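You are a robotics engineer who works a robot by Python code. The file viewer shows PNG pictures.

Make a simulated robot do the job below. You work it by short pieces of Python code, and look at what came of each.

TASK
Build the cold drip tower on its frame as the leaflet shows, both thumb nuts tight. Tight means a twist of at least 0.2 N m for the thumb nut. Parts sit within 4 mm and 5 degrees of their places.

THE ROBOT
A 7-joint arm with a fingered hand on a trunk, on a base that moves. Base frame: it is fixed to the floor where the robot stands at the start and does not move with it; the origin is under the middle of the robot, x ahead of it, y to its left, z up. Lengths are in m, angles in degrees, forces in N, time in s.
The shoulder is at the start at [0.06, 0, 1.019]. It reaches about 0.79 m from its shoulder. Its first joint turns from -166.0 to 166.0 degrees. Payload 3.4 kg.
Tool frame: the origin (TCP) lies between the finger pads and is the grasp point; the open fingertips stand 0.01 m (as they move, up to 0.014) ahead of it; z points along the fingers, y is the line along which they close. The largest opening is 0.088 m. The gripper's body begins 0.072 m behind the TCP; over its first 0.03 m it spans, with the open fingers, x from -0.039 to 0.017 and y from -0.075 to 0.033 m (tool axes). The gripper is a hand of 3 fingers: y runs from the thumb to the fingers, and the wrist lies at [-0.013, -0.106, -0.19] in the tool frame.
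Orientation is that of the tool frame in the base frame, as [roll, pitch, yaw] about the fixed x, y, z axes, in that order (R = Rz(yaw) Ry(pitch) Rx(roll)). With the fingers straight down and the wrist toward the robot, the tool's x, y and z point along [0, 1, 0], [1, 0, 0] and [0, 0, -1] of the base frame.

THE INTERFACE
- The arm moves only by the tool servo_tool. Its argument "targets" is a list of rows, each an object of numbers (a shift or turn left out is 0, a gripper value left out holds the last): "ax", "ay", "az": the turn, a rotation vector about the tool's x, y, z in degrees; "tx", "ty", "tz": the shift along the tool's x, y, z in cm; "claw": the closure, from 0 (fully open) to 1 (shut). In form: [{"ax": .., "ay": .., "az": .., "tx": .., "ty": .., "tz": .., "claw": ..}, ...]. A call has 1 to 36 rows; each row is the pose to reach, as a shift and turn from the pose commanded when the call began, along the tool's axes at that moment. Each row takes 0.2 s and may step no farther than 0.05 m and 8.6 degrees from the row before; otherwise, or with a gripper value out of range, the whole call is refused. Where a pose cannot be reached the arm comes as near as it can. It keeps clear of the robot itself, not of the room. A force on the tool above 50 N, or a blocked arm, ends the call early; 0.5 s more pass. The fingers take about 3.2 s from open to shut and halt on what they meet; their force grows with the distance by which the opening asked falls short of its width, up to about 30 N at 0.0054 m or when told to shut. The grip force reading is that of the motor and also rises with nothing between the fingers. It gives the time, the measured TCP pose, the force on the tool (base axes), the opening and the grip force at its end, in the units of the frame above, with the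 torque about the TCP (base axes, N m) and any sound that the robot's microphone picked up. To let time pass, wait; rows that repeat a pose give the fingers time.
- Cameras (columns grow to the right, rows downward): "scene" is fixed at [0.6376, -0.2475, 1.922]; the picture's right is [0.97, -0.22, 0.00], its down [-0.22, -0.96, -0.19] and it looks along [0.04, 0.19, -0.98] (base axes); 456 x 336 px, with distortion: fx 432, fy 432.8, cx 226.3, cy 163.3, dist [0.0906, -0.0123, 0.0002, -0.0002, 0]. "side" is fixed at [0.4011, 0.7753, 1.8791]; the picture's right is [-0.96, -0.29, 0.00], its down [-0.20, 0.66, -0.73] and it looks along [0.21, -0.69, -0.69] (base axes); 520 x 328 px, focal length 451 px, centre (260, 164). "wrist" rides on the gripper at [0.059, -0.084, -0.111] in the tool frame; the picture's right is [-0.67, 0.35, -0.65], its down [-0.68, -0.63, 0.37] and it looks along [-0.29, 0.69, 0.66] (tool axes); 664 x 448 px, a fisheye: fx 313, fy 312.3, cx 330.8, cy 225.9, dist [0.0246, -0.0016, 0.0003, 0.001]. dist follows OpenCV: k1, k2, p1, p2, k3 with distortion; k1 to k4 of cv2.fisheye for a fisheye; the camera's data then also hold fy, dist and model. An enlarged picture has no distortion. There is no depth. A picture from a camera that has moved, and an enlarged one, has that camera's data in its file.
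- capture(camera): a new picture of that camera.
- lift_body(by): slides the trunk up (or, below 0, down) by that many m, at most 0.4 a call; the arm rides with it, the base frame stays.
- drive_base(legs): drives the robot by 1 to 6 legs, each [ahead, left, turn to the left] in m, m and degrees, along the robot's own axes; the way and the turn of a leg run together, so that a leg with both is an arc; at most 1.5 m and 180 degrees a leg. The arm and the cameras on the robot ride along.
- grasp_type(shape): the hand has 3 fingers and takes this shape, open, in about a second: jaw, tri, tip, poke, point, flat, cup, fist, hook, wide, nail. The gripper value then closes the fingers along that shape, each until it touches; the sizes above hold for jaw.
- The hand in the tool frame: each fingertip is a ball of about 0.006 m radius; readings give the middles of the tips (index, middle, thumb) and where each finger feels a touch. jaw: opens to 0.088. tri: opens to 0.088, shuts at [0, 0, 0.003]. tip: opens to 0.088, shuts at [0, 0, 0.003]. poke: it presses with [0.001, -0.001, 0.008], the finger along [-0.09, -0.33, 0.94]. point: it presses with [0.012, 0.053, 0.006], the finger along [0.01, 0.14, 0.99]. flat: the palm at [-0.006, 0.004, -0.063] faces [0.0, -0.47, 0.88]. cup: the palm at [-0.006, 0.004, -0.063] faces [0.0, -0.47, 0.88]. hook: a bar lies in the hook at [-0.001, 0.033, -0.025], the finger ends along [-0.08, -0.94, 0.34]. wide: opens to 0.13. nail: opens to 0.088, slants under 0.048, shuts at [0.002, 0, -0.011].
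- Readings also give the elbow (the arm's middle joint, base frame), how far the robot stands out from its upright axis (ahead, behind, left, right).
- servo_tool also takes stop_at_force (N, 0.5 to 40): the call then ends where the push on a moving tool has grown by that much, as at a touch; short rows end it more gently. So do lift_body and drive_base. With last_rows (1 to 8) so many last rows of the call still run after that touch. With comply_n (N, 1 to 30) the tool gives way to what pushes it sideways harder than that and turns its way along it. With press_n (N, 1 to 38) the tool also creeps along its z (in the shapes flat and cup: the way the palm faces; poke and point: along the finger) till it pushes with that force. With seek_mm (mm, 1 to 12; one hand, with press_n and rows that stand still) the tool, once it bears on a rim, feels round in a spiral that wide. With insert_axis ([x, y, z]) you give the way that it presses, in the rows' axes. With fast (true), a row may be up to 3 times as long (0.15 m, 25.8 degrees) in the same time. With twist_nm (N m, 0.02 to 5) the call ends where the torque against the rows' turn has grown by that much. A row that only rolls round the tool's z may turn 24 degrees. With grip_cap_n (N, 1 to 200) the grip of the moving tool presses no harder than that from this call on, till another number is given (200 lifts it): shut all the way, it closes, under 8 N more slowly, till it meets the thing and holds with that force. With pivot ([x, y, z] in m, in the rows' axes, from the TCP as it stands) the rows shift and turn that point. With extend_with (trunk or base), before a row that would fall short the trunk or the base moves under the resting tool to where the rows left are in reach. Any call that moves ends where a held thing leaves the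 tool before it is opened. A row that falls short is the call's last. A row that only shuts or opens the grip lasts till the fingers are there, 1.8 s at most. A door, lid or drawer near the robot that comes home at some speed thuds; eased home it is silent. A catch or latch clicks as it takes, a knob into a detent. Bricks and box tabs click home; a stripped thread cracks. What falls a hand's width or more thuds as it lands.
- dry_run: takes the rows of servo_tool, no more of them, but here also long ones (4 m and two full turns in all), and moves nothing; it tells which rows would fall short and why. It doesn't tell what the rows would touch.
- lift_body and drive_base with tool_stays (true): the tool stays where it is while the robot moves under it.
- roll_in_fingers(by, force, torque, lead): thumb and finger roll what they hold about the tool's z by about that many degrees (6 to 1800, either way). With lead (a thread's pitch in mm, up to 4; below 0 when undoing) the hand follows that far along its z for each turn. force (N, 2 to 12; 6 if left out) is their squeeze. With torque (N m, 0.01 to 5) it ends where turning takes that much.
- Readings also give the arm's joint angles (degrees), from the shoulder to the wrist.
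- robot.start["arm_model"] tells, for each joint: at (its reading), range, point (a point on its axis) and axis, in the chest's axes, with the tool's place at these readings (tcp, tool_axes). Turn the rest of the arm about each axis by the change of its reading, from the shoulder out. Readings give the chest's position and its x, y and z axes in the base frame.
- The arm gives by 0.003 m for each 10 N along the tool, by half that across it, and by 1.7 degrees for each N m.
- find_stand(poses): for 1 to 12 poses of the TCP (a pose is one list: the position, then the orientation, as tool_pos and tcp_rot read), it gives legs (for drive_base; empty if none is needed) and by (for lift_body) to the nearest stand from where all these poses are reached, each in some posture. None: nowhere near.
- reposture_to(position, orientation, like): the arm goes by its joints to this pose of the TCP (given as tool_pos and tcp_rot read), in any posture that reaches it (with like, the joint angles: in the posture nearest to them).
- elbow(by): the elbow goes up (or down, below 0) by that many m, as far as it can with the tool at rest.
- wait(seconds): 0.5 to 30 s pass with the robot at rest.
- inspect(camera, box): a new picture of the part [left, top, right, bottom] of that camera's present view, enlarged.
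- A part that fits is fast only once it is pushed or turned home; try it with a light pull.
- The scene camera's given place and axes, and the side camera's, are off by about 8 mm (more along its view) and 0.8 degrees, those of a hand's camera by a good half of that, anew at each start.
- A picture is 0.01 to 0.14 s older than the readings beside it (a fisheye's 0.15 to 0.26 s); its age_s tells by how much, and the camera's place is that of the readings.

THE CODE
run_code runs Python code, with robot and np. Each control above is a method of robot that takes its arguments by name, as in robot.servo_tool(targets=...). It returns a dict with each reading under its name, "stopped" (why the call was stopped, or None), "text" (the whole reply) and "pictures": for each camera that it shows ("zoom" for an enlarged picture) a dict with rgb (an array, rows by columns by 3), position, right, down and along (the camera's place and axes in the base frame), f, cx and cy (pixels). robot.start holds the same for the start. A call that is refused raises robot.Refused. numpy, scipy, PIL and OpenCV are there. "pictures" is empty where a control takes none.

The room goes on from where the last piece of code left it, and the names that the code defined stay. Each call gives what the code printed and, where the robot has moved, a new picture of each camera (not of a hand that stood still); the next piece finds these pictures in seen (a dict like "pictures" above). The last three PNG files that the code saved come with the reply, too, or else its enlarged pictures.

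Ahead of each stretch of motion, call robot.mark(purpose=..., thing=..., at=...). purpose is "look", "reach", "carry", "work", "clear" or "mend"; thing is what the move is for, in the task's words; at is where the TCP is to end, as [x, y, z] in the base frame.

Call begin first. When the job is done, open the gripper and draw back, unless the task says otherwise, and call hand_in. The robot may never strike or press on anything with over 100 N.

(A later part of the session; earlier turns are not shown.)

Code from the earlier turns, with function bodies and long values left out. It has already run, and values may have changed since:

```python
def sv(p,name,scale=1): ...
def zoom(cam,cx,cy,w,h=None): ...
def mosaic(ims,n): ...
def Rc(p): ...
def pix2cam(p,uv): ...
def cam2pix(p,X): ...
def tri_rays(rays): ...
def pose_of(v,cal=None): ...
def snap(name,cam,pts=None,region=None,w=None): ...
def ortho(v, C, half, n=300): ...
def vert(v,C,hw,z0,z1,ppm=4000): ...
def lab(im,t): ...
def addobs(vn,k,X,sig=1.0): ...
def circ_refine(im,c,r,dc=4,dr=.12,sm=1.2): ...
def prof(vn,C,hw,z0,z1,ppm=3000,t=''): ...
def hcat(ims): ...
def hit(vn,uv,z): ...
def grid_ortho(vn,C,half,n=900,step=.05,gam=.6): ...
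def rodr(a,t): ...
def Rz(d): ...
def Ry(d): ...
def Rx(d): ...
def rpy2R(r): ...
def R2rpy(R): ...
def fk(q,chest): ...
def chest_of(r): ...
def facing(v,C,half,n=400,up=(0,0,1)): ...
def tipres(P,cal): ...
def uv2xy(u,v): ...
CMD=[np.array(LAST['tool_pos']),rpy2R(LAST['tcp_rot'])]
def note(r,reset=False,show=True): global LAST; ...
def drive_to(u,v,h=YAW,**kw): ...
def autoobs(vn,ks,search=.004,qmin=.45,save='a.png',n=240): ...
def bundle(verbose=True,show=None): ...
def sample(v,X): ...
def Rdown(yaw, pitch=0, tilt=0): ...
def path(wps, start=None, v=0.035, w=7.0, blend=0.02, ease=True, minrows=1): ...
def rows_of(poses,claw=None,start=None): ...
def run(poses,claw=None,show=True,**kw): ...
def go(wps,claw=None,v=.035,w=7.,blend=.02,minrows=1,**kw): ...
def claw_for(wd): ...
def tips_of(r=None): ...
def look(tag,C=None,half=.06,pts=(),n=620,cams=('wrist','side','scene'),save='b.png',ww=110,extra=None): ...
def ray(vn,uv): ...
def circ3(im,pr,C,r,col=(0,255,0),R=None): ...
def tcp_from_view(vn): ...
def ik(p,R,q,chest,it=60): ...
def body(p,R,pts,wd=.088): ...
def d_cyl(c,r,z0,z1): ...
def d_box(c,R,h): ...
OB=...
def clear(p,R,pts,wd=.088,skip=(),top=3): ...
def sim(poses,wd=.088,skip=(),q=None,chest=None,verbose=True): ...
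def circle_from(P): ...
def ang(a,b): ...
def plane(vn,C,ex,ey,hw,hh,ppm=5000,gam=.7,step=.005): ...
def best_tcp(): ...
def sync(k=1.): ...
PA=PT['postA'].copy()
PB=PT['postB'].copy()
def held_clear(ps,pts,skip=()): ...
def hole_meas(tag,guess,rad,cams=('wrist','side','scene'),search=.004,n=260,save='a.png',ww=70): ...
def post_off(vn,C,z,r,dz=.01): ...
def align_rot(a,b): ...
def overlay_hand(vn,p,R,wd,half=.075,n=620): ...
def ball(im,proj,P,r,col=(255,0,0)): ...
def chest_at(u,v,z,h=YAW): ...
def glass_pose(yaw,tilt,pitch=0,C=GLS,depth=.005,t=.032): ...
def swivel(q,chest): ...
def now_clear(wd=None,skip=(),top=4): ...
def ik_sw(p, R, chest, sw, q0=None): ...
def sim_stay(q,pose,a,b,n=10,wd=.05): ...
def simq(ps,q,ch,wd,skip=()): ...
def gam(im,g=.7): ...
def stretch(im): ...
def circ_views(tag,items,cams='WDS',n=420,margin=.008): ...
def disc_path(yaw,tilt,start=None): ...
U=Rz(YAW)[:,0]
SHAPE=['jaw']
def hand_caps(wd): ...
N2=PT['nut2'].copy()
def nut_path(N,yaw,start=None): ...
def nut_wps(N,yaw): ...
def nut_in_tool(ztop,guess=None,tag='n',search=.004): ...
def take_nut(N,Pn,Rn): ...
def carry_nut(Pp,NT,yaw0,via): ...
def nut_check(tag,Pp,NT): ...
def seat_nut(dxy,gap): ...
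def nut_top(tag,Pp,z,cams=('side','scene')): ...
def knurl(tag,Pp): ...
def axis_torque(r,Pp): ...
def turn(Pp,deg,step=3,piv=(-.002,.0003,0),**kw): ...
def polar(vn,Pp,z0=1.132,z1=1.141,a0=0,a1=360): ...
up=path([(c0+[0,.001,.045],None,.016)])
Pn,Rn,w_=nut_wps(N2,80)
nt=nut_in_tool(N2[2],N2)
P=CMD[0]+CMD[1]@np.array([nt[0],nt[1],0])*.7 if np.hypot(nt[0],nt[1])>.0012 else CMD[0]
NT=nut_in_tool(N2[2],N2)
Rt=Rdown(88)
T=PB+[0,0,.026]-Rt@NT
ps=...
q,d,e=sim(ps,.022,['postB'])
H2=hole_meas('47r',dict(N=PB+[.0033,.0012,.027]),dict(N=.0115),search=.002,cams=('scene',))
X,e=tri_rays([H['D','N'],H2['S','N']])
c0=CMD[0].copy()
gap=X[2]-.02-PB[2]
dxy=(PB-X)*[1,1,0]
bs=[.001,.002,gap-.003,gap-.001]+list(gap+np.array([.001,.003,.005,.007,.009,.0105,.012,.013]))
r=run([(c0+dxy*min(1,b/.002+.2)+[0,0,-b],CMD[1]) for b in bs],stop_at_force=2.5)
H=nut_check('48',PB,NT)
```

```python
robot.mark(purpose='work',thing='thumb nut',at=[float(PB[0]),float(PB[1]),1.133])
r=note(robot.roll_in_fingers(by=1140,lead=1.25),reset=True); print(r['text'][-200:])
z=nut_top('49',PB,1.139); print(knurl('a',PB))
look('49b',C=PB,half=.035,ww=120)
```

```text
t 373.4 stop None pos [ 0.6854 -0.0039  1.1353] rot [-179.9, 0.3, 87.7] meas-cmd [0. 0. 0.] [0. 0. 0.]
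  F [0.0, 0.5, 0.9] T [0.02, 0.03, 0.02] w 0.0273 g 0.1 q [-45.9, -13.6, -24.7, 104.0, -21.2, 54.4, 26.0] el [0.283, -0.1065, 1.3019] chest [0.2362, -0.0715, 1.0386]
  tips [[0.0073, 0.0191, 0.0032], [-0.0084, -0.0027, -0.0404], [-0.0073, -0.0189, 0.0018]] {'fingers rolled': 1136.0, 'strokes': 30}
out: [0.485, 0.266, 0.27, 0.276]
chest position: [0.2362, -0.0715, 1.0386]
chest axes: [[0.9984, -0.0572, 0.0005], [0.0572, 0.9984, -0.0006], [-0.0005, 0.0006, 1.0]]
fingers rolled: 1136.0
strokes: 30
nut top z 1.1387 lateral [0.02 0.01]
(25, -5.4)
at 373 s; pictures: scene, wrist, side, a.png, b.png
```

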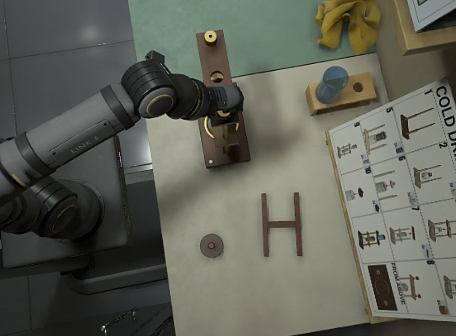

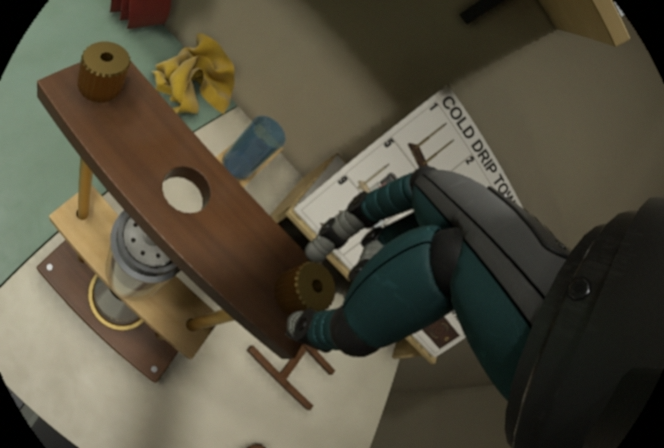

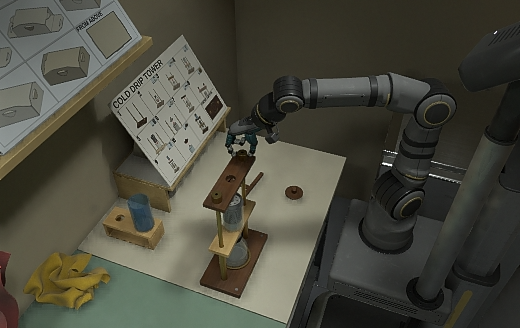

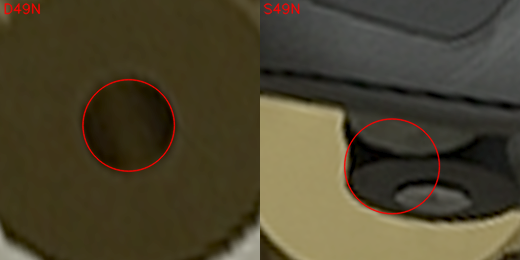

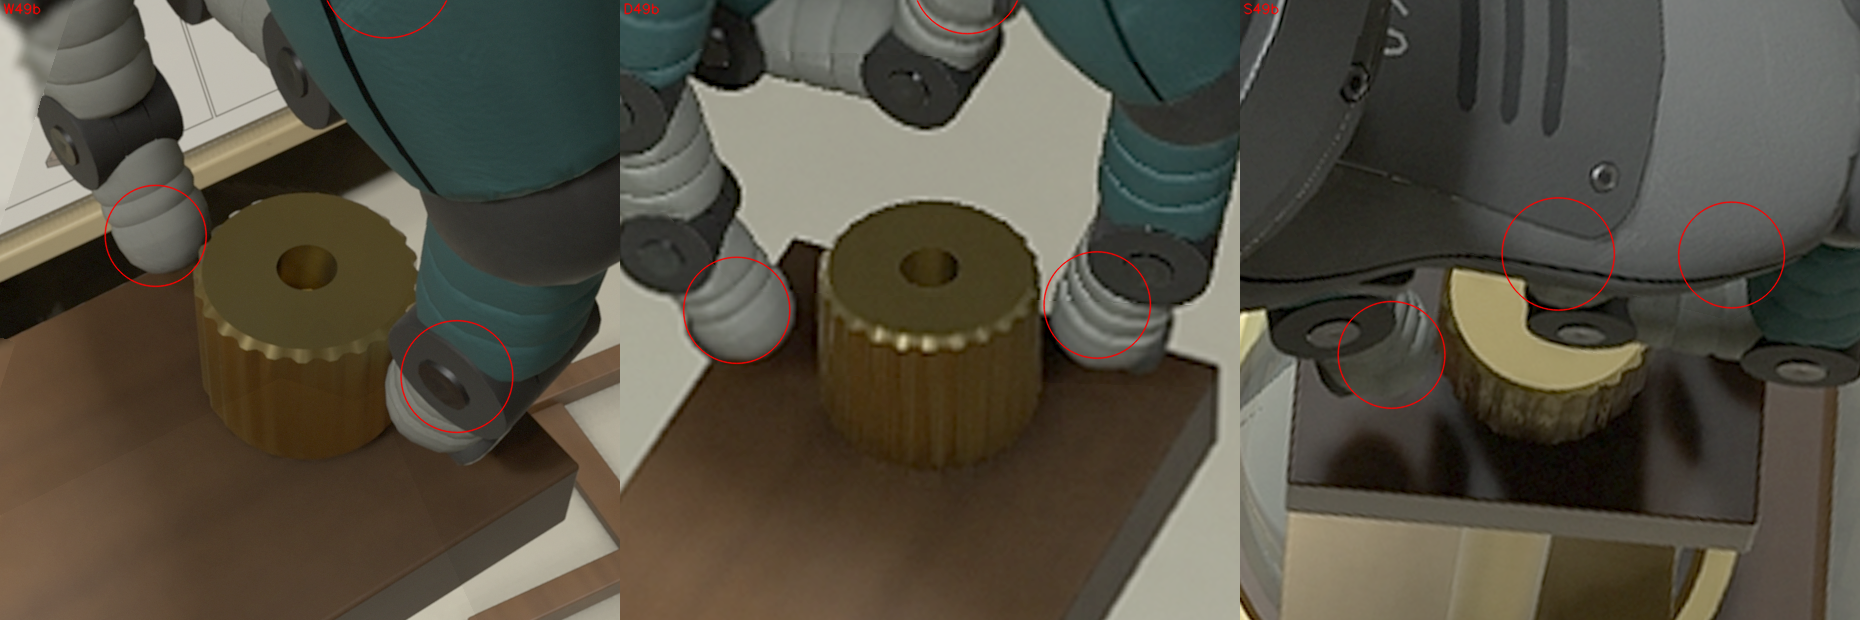

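```python
sync(); c0=CMD[0].copy(); OB['nutB']=d_cyl(PB,.0125,1.118,1.1385)
Rw=Rdown(135); Gw=np.r_[PB[:2],1.132]+Rw@[.0006,0,0]
robot.mark(purpose='work',thing='thumb nut',at=[float(x) for x in Gw])
r=run(path([(c0+[0,0,.028],Rdown(110))],v=.012,w=8))
r=note(robot.grasp_type(shape='jaw'),show=False); SHAPE[0]='jaw'; sync()
ps=path([(Gw+[0,0,.018],Rw),(Gw,Rw)],v=.008,w=7,blend=.005); sim(ps,.04,['nutB','postB','dshelf'])
r=run(ps,claw_for(.04),stop_at_force=4); assert not r['stopped']
nt=nut_in_tool(1.1387,np.r_[PB[:2],1.1387]); print(nt)
P=CMD[0]+CMD[1]@np.array([nt[0]+.0005,nt[1]-.0005,0]) if np.hypot(nt[0]+.0005,nt[1]-.0005)>.0007 else CMD[0]
r=run([(P,CMD[1])]*4,[claw_for(.04),1,1,1],grip_cap_n=30); print(knurl('a',PB),nut_in_tool(1.1387,np.r_[PB[:2],1.1387]))
r=turn(PB,32,step=4,piv=(-.0008,-.001,0),twist_nm=.13,claw=1); print(knurl('a',PB),nut_in_tool(1.1386,np.r_[PB[:2],1.1386]))
look('50',C=PB,half=.04,ww=120)
```

```text
t 374.9 stop None pos [ 0.6854 -0.0031  1.1629] rot [179.7, 0.0, 110.4] meas-cmd [-0.1  0.6 -0.5] [ 0.1  -0.28  0.4 ]
  F [0.4, 0.2, -0.8] T [0.01, -0.03, 0.0] w 0.03 g 0.1 q [-52.6, -14.0, -36.8, 97.6, -2.9, 56.7, -8.8] el [0.2878, -0.1166, 1.3004] chest [0.2362, -0.0716, 1.0386]
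  tips [[0.0, 0.0213, 0.0031], [-0.0089, -0.0029, -0.0402], [-0.0002, -0.0206, 0.0024]] {"joints allow a turn about the tool's z of": [120.0, -80.0]}
rows 8 ik err 0.0 q [-61.8 -10.1 -53.9  98.   18.   60.6 -47.1] elbow [ 0.307  -0.1121  1.2988] [(0.0743, 'knob', 'index', 7), (0.0754, 'glassT', 'index', 7), (0.0979, 'nutA', 'index', 7), (0.1055, 'postA', 'index', 7)]
t 378.2 stop None pos [ 0.683  -0.0033  1.1309] rot [-179.8, -0.4, 135.1] meas-cmd [-0.7  0.7 -1.1] [0.14 0.42 0.1 ]
  F [0.0, -0.6, 0.1] T [-0.02, 0.03, -0.01] w 0.0406 g 0.0 q [-60.1, -9.0, -53.1, 97.6, 19.4, 61.3, -48.0] el [0.3098, -0.1072, 1.2972] chest [0.2363, -0.0716, 1.0386]
  tips [[0.0047, 0.0257, 0.003], [-0.0093, 0.0263, 0.003], [-0.0002, -0.0273, 0.0033]] {"joints allow a turn about the tool's z of": [150.0, -60.0]}
[ 0.0002 -0.0012 -0.0077]
t 380.7 stop None pos [ 0.6792 -0.0037  1.1317] rot [-179.6, -0.4, 135.1] meas-cmd [-2.8  1.  -0.3] [-0.    0.57  0.1 ]
  F [-5.9, 1.0, -0.9] T [0.01, -0.04, -0.01] w 0.0141 g 30.5 q [-60.0, -9.9, -52.4, 98.3, 18.5, 61.1, -47.4] el [0.307, -0.1092, 1.2969] chest [0.2345, -0.0707, 1.0388]
  tips [[0.0099, 0.0062, 0.0012], [-0.0084, 0.0165, 0.0022], [0.0036, -0.0102, 0.0026]] {'mean force': [-2.35, 2.03, 0.14], 'touch': [[0.0068, 0.0056, 0.0006], [-0.0077, 0.0148, 0.0027], [0.0019, -0.0069, 0.0026]], "joints allow a turn about the tool's z of": [150.0, -60.0]}
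(18, -6.8) [-0.0034  0.0016 -0.0075]
t 381.8 stop stopped in row 3: the torque grew by the amount asked; the commanded pose is now the measured one pos [0.6811 0.0043 1.1313] rot [-179.6, -0.6, 130.1] meas-cmd [0. 0. 0.] [0. 0. 0.]
  F [4.0, 8.9, 0.0] T [0.02, -0.04, 0.07] w 0.0087 g 29.7 q [-58.1, -11.6, -47.8, 100.0, 14.0, 58.0, -38.9] el [0.3026, -0.1141, 1.3013] chest [0.2367, -0.0708, 1.0405]
  tips [[0.006, 0.0074, 0.0022], [-0.0088, 0.0135, 0.0027], [0.0074, 0.0054, -0.004]] {'touch': [None, [-0.0092, 0.0099, 0.0024], None], "joints allow a turn about the tool's z of": [140.0, -70.0], 'stopped in row 3': 'the torque grew by the amount asked; the commanded pose is now the measured one'}
   torque about the post 0.008 []
(28, 4.1) [-0.0131 -0.0011 -0.007 ]
at 382 s; pictures: scene, wrist, side, c.png, b.png
```

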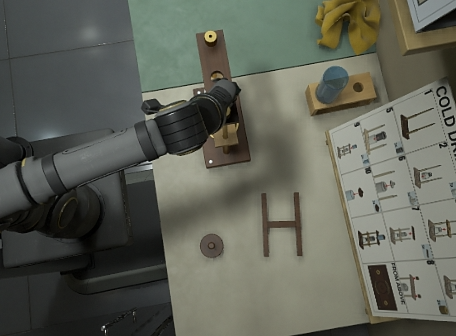

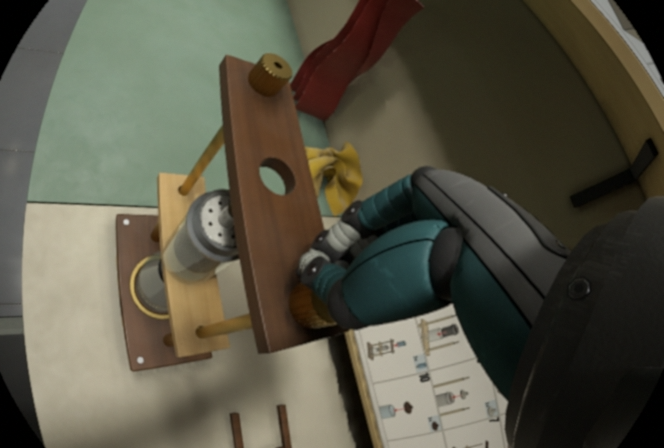

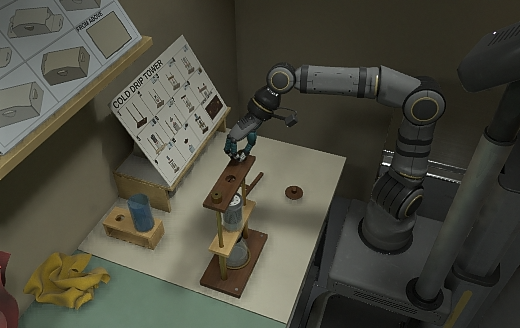

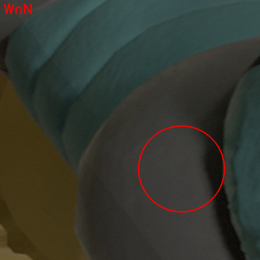

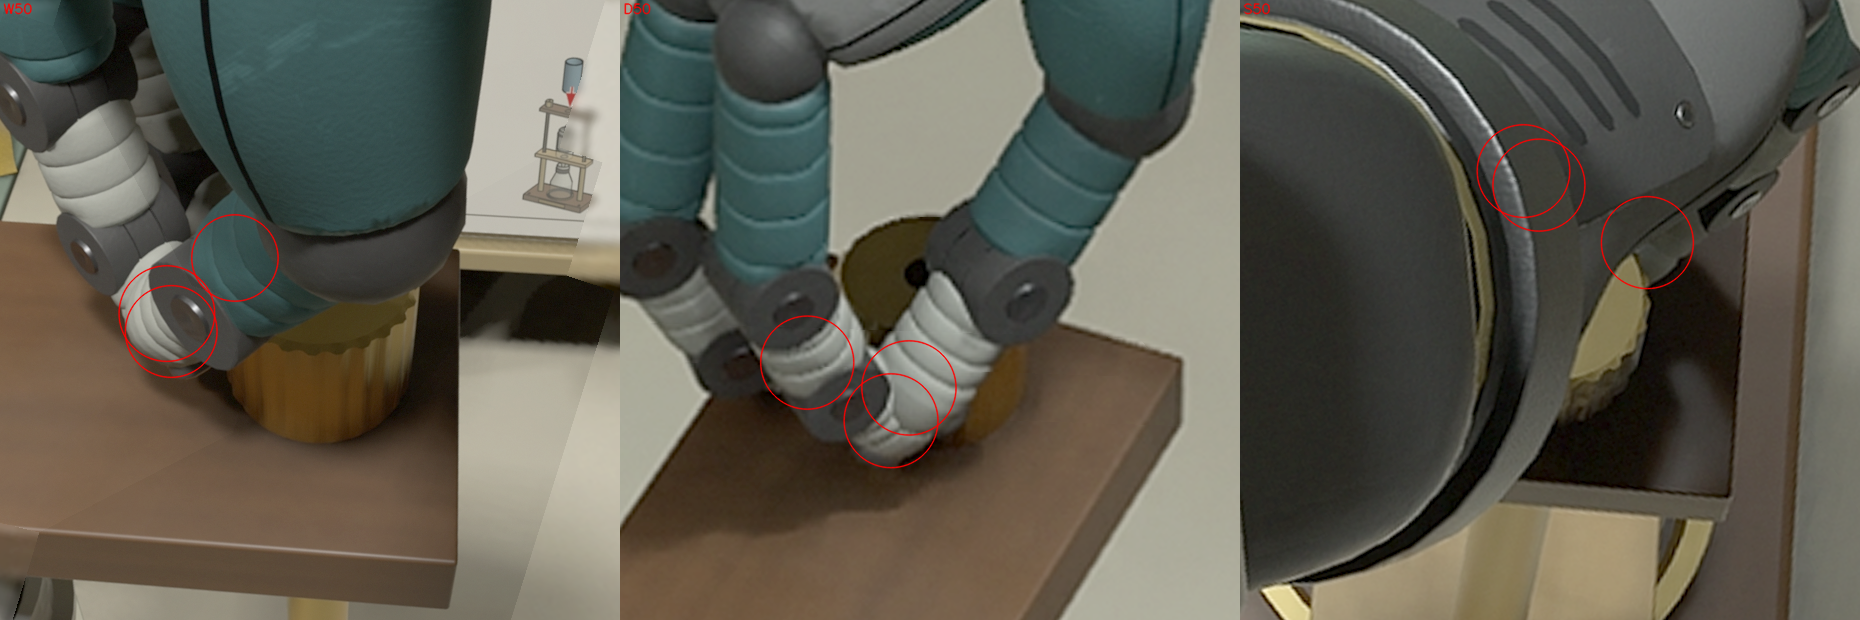

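```python
robot.mark(purpose='mend',thing='thumb nut',at=[float(PB[0]),float(PB[1]),1.132])
c0=CMD[0].copy(); xx=CMD[1][:,0]
r=run([(c0+xx*.004+[0,0,.002],CMD[1]),(c0+xx*.004+[0,0,.01],CMD[1]),(c0+[0,0,.02],CMD[1])],[claw_for(.022),claw_for(.032),claw_for(.04)])
sync(); Rw=Rdown(120); Gw=np.r_[PB[:2],1.132]
ps=path([(Gw+[0,0,.016],Rw),(Gw,Rw)],v=.007,w=6,blend=.004)
r=run(ps,claw_for(.04),stop_at_force=4); assert not r['stopped']
nt=nut_in_tool(1.1387,np.r_[PB[:2],1.1387]); p,R=best_tcp(); print(nt,R.T@(np.r_[PB[:2],1.1387]-p),knurl('a',PB)); nut_top('51t',PB,1.139)
look('51',C=PB,half=.04,ww=120)
```

```text
t 383.1 stop None pos [0.6798 0.0007 1.1514] rot [-179.6, -0.5, 129.8] meas-cmd [-1.3 -3.6  0.1] [-0.08 -0.06 -0.3 ]
  F [-0.5, 0.6, 0.2] T [0.01, 0.0, 0.01] w 0.0404 g 0.0 q [-57.6, -11.2, -47.2, 96.0, 13.6, 61.5, -37.5] el [0.3009, -0.1109, 1.2993] chest [0.2361, -0.0729, 1.0403]
  tips [[0.0049, 0.0258, 0.0036], [-0.0091, 0.0266, 0.0031], [-0.0009, -0.0273, 0.0031]] {"joints allow a turn about the tool's z of": [140.0, -60.0]}
t 385.0 stop None pos [ 0.6843 -0.0027  1.1303] rot [-179.8, -0.1, 120.3] meas-cmd [ 0.2  1.7 -1.7] [-0.01  0.22  0.3 ]
  F [0.0, -0.1, 0.5] T [0.01, 0.01, 0.02] w 0.0405 g 0.1 q [-53.9, -13.0, -42.0, 102.0, 6.7, 53.7, -25.8] el [0.2927, -0.1148, 1.298] chest [0.2362, -0.0729, 1.0403]
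  tips [[0.0049, 0.0258, 0.0036], [-0.0091, 0.0258, 0.0025], [-0.0012, -0.0263, 0.0041]] {"joints allow a turn about the tool's z of": [140.0, -80.0]}
[ 0.0003 -0.002  -0.0093] [-0.0001 -0.0008 -0.0089] (25, 2.2)
nut top z 1.13869 lateral [0.05 0.02]
at 385 s; pictures: scene, wrist, side, c.png, a.png, b.png
```

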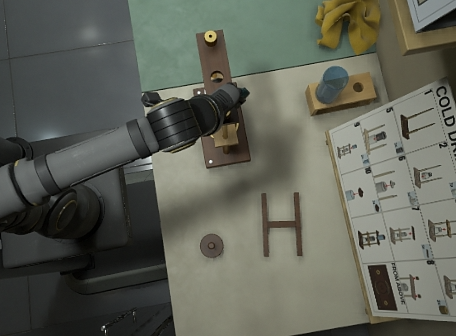

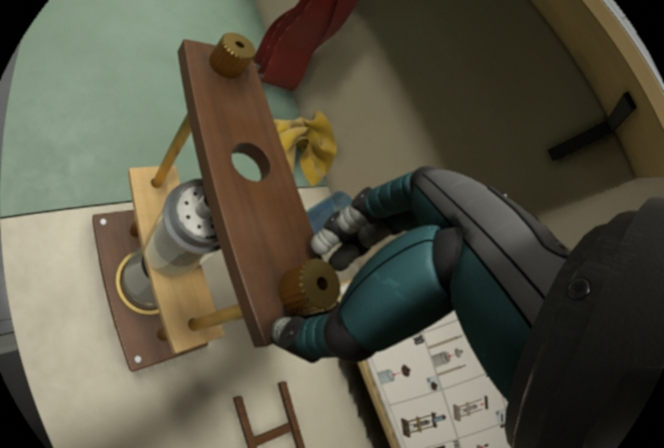

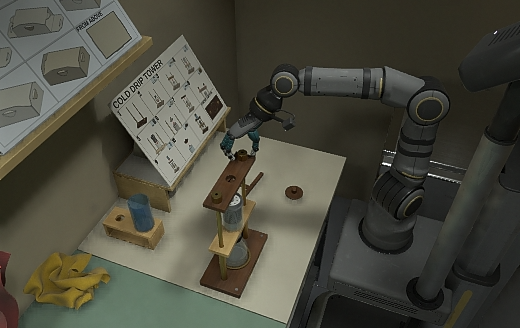

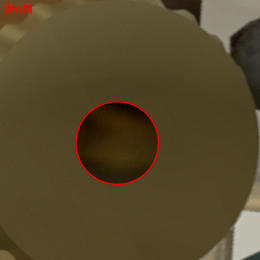

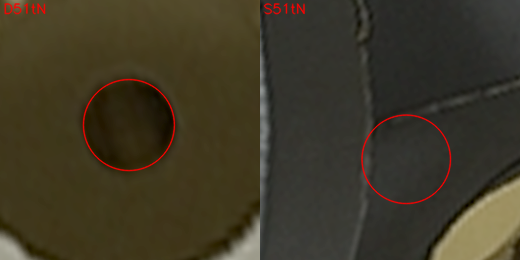

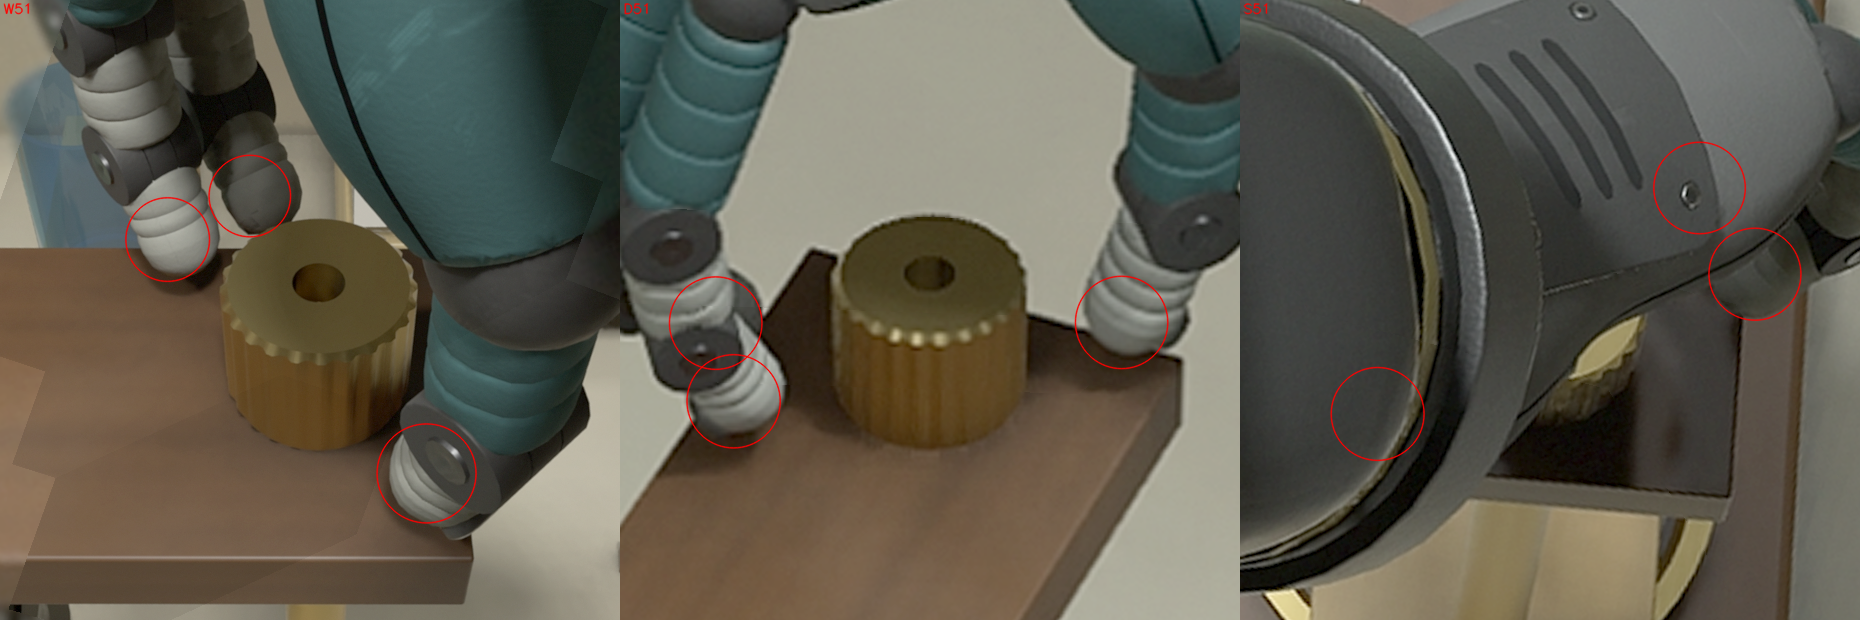

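```python
robot.mark(purpose='work',thing='thumb nut',at=[float(x) for x in Gw])
r=run([tuple(CMD)]*2,1,grip_cap_n=18); print(knurl('a',PB),nut_in_tool(1.1387,np.r_[PB[:2],1.1387]))
ft=np.array(r['fingertips'])
if abs(ft[2,0])<.002 and ft[0,1]>.011:
    r=turn(PB,12,step=3,piv=(-.0005,-.004,0),twist_nm=.25); print(knurl('a',PB),nut_in_tool(1.1387,np.r_[PB[:2],1.1387]))
look('52',C=PB,half=.04,ww=120)
```

```text
t 386.9 stop None pos [ 0.6838 -0.0023  1.1304] rot [-179.8, -0.1, 120.3] meas-cmd [-0.3  2.1 -1.6] [-0.01  0.22  0.3 ]
  F [-0.8, 0.9, 0.5] T [-0.02, 0.01, -0.07] w 0.017 g 12.1 q [-53.9, -13.0, -41.9, 102.0, 6.6, 53.8, -25.7] el [0.2927, -0.1148, 1.298] chest [0.2359, -0.0727, 1.0403]
  tips [[0.0053, 0.0144, 0.0029], [-0.0084, 0.0146, 0.003], [0.0001, -0.016, 0.0039]] {'mean force': [-0.36, 0.23, 0.13], 'touch': [[0.003, 0.0108, 0.003], [-0.0084, 0.01, 0.0025], [-0.0011, -0.0131, 0.0017]], "joints allow a turn about the tool's z of": [140.0, -80.0]}
(25, 2.1) [-0.0005 -0.0012 -0.0082]
t 388.2 stop None pos [ 0.6834 -0.0016  1.1311] rot [-179.6, -0.2, 108.5] meas-cmd [-1.2  3.6 -0.9] [0.06 0.44 0.5 ]
  F [-2.1, 5.2, 0.0] T [0.03, -0.01, 0.08] w 0.0154 g 17.8 q [-48.8, -14.1, -33.8, 104.0, -3.2, 51.4, -7.2] el [0.2864, -0.1158, 1.297] chest [0.2356, -0.0713, 1.0389]
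  tips [[0.0055, 0.0129, 0.0025], [-0.0084, 0.0146, 0.003], [-0.0012, -0.0164, 0.0016]] {'touch': [[0.0028, 0.0103, 0.0041], [-0.0078, 0.0107, 0.0037], [-0.0023, -0.0121, 0.002]], "joints allow a turn about the tool's z of": [120.0, -90.0]}
   torque about the post 0.082 []
(25, 1.8) [-0.0022 -0.0005 -0.007 ]
at 388 s; pictures: scene, wrist, side, c.png, b.png
```

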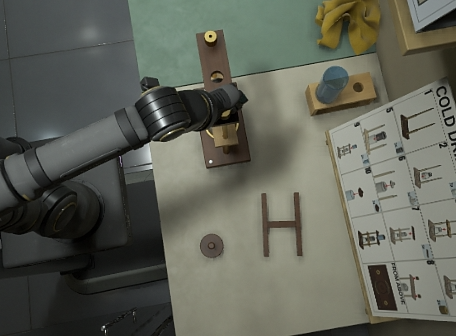

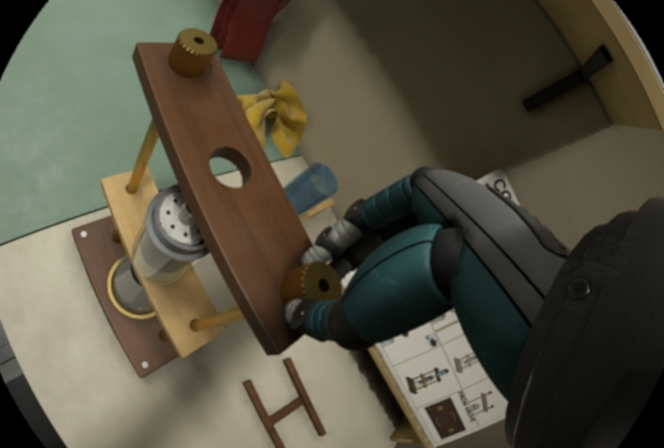

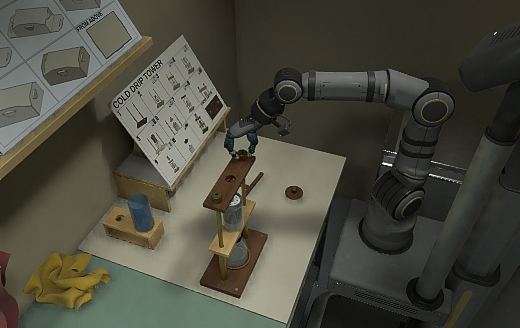

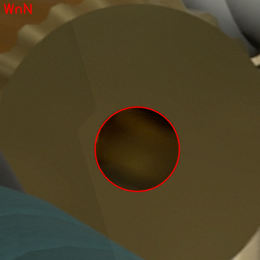

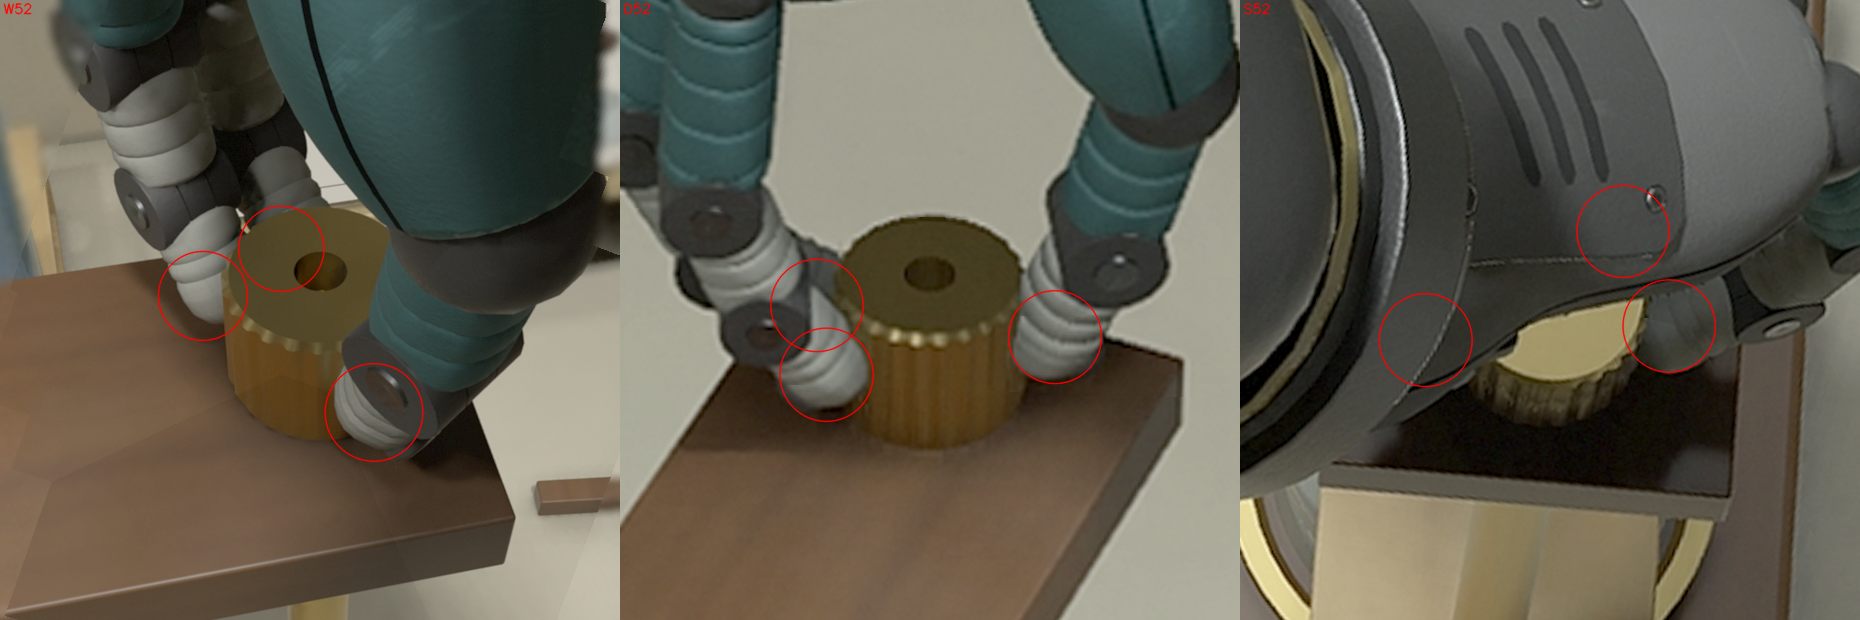

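```python
r=turn(PB,10,step=3.4,piv=(-.002,-.010,0),twist_nm=.25,claw=1,grip_cap_n=22); print(knurl('a',PB),nut_in_tool(1.1387,np.r_[PB[:2],1.1387]))
look('53',C=PB,half=.04,ww=120)
```

```text
t 389.2 stop None pos [ 0.6846 -0.0029  1.1303] rot [-180.0, -0.2, 98.5] meas-cmd [-0.7  3.9 -1.7] [0.2  0.03 0.5 ]
  F [-2.0, 10.5, -0.6] T [0.01, 0.04, 0.17] w 0.0149 g 21.9 q [-44.7, -14.2, -27.5, 104.9, -11.2, 51.1, 8.2] el [0.282, -0.1065, 1.2961] chest [0.2361, -0.0694, 1.0396]
  tips [[0.0032, 0.013, 0.0033], [-0.0084, 0.0146, 0.003], [-0.0012, -0.0164, 0.0016]] {'touch': [[0.0015, 0.0106, 0.0023], [-0.0088, 0.0108, 0.003], [-0.0008, -0.0117, 0.0017]], "joints allow a turn about the tool's z of": [110.0, -100.0]}
   torque about the post 0.178 []
(25, 7.1) [-0.0026 -0.0002 -0.0064]
at 389 s; pictures: scene, wrist, side, c.png, b.png
```

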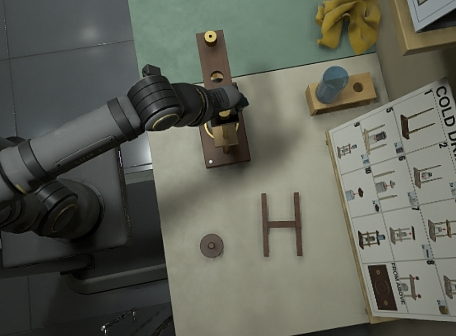

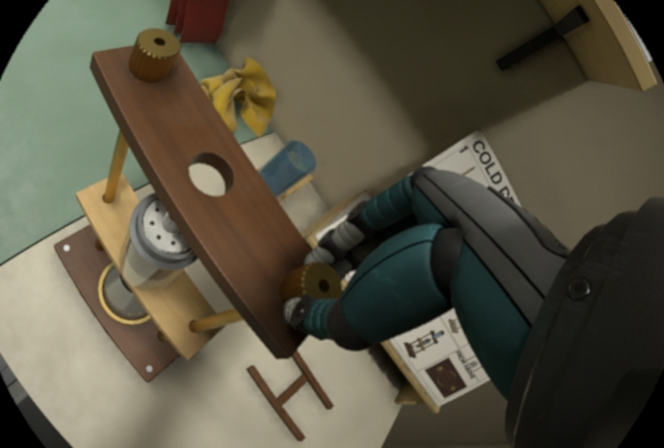

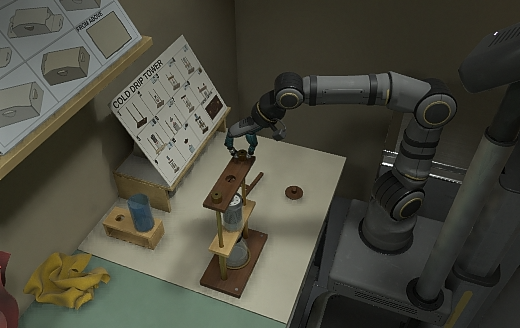

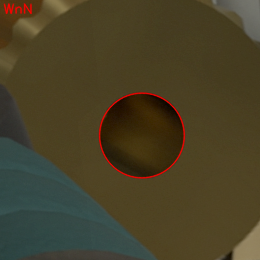

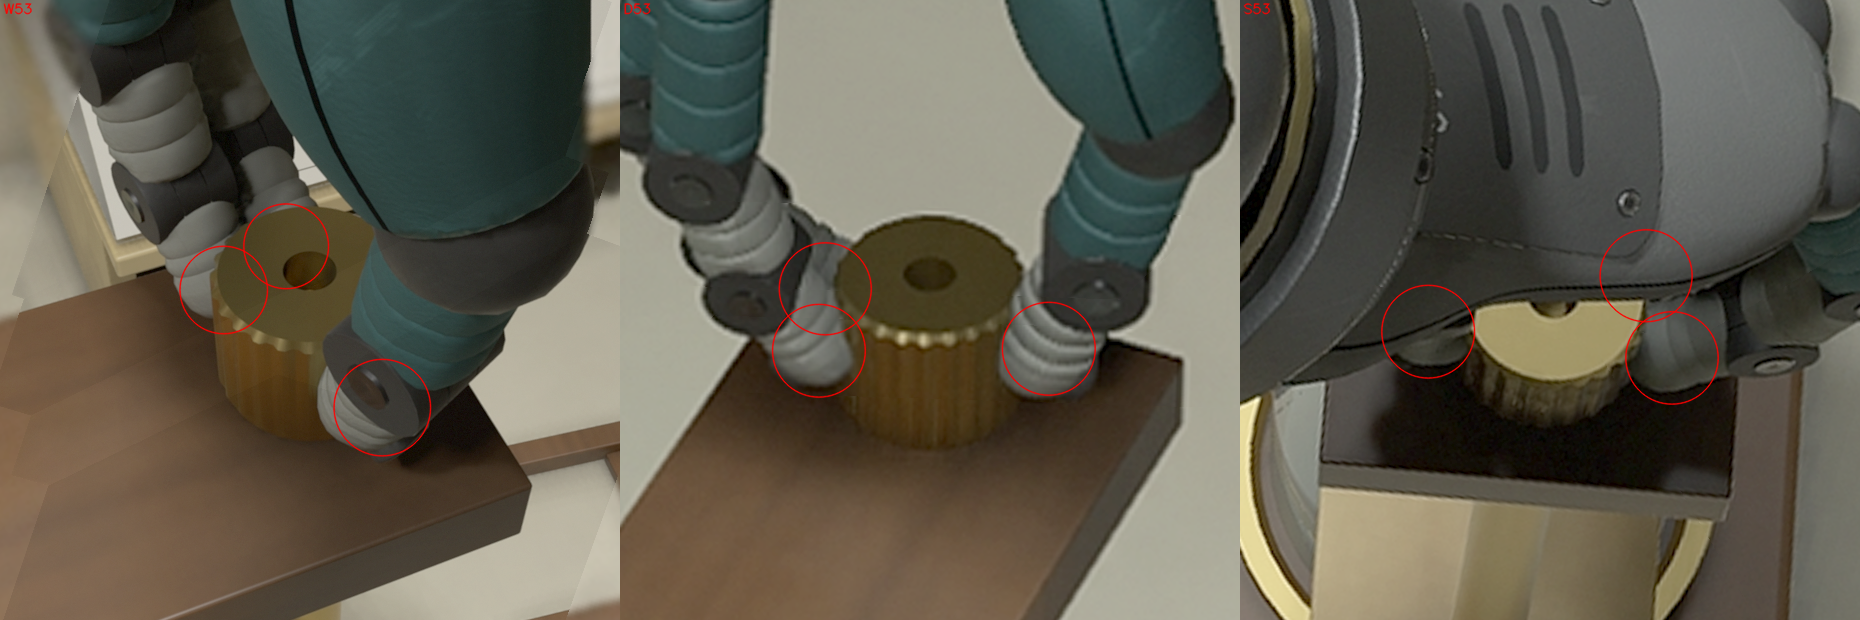

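```python
r=turn(PB,10,step=3.4,piv=(-.000,-.002,0),twist_nm=.17,claw=1,grip_cap_n=24); print(knurl('a',PB),nut_in_tool(1.1387,np.r_[PB[:2],1.1387])); nut_top('54t',PB,1.1386)
look('54',C=PB,half=.04,ww=120)
```

```text
t 390.2 stop None pos [ 0.6849 -0.0034  1.1304] rot [-179.9, -0.4, 88.5] meas-cmd [-0.4  3.7 -1.6] [0.4  0.09 0.5 ]
  F [-3.1, 8.1, -0.5] T [0.02, 0.01, 0.15] w 0.0138 g 24.2 q [-41.4, -13.4, -21.9, 104.9, -18.4, 52.8, 23.5] el [0.2841, -0.1017, 1.2987] chest [0.2359, -0.0697, 1.0396]
  tips [[0.0064, 0.0125, 0.0031], [-0.0084, 0.0146, 0.003], [-0.0019, -0.0145, 0.0023]] {'touch': [[0.0042, 0.0097, 0.0035], [-0.0078, 0.0111, 0.0025], [-0.0023, -0.0117, 0.0022]], "joints allow a turn about the tool's z of": [100.0, -110.0]}
   torque about the post 0.16 []
(25, 7.0) [-0.0016 -0.0004 -0.0069]
nut top z 1.13857 lateral [0.02 0.01]
at 390 s; pictures: scene, wrist, side, c.png, a.png, b.png
```

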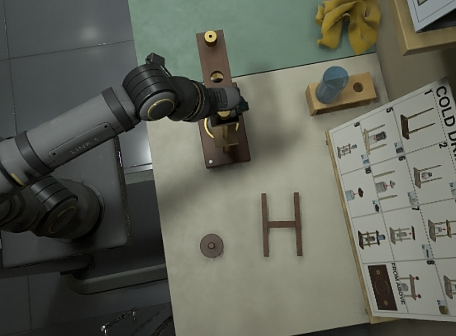

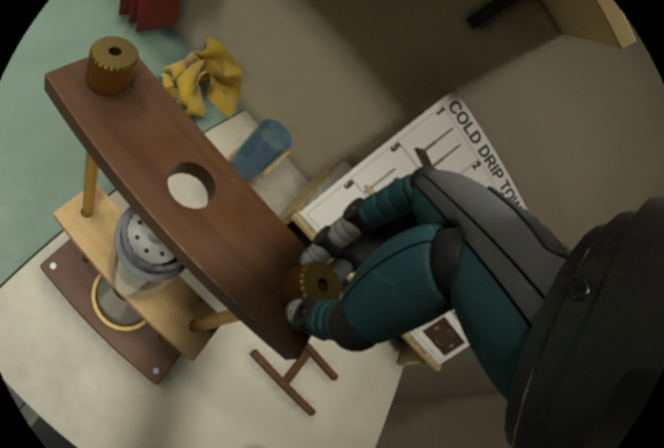

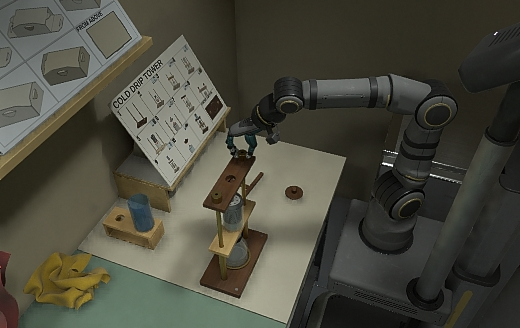

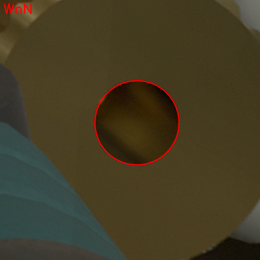

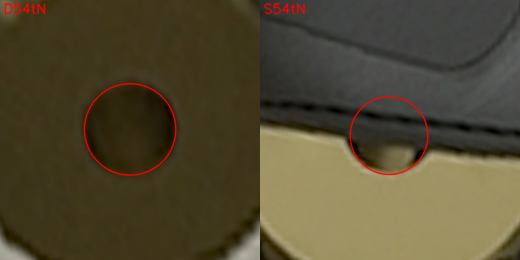

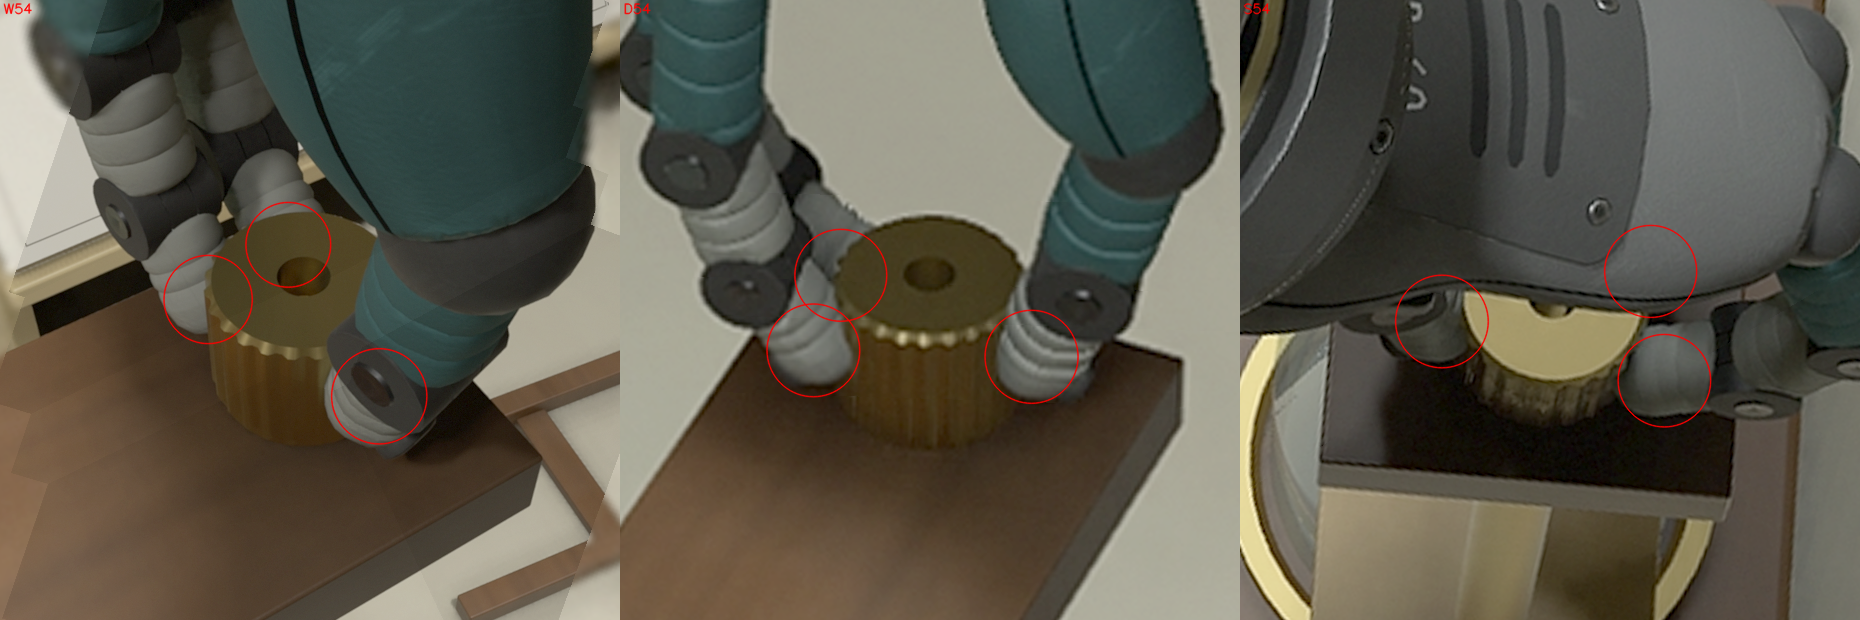

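```python
r=turn(PB,12,step=3,piv=(-.001,-.003,0),twist_nm=.2,claw=1,grip_cap_n=30); print(knurl('a',PB),nut_in_tool(1.1387,np.r_[PB[:2],1.1387])); nut_top('55t',PB,1.1386)
look('55',C=PB,half=.04,ww=120)
```

```text
t 391.5 stop None pos [ 0.6859 -0.0036  1.1305] rot [179.9, -0.3, 76.8] meas-cmd [ 0.5  4.2 -1.5] [ 0.27 -0.17  0.8 ]
  F [-2.2, 10.1, -0.3] T [0.02, 0.02, 0.22] w 0.0125 g 29.9 q [-38.8, -11.9, -16.6, 104.1, -25.8, 56.8, 40.0] el [0.2853, -0.093, 1.3028] chest [0.236, -0.0695, 1.0396]
  tips [[0.0072, 0.012, 0.0031], [-0.0108, 0.0127, 0.0031], [-0.0019, -0.0145, 0.0023]] {'touch': [[0.0051, 0.0103, 0.0029], [-0.0081, 0.0096, 0.003], [-0.001, -0.0127, 0.0028]], "joints allow a turn about the tool's z of": [90.0, -120.0]}
   torque about the post 0.24 []
(25, -0.4) [-0.0016  0.0002 -0.0069]
nut top z 1.13851 lateral [0.05 0.02]
at 391 s; pictures: scene, wrist, side, c.png, a.png, b.png
```

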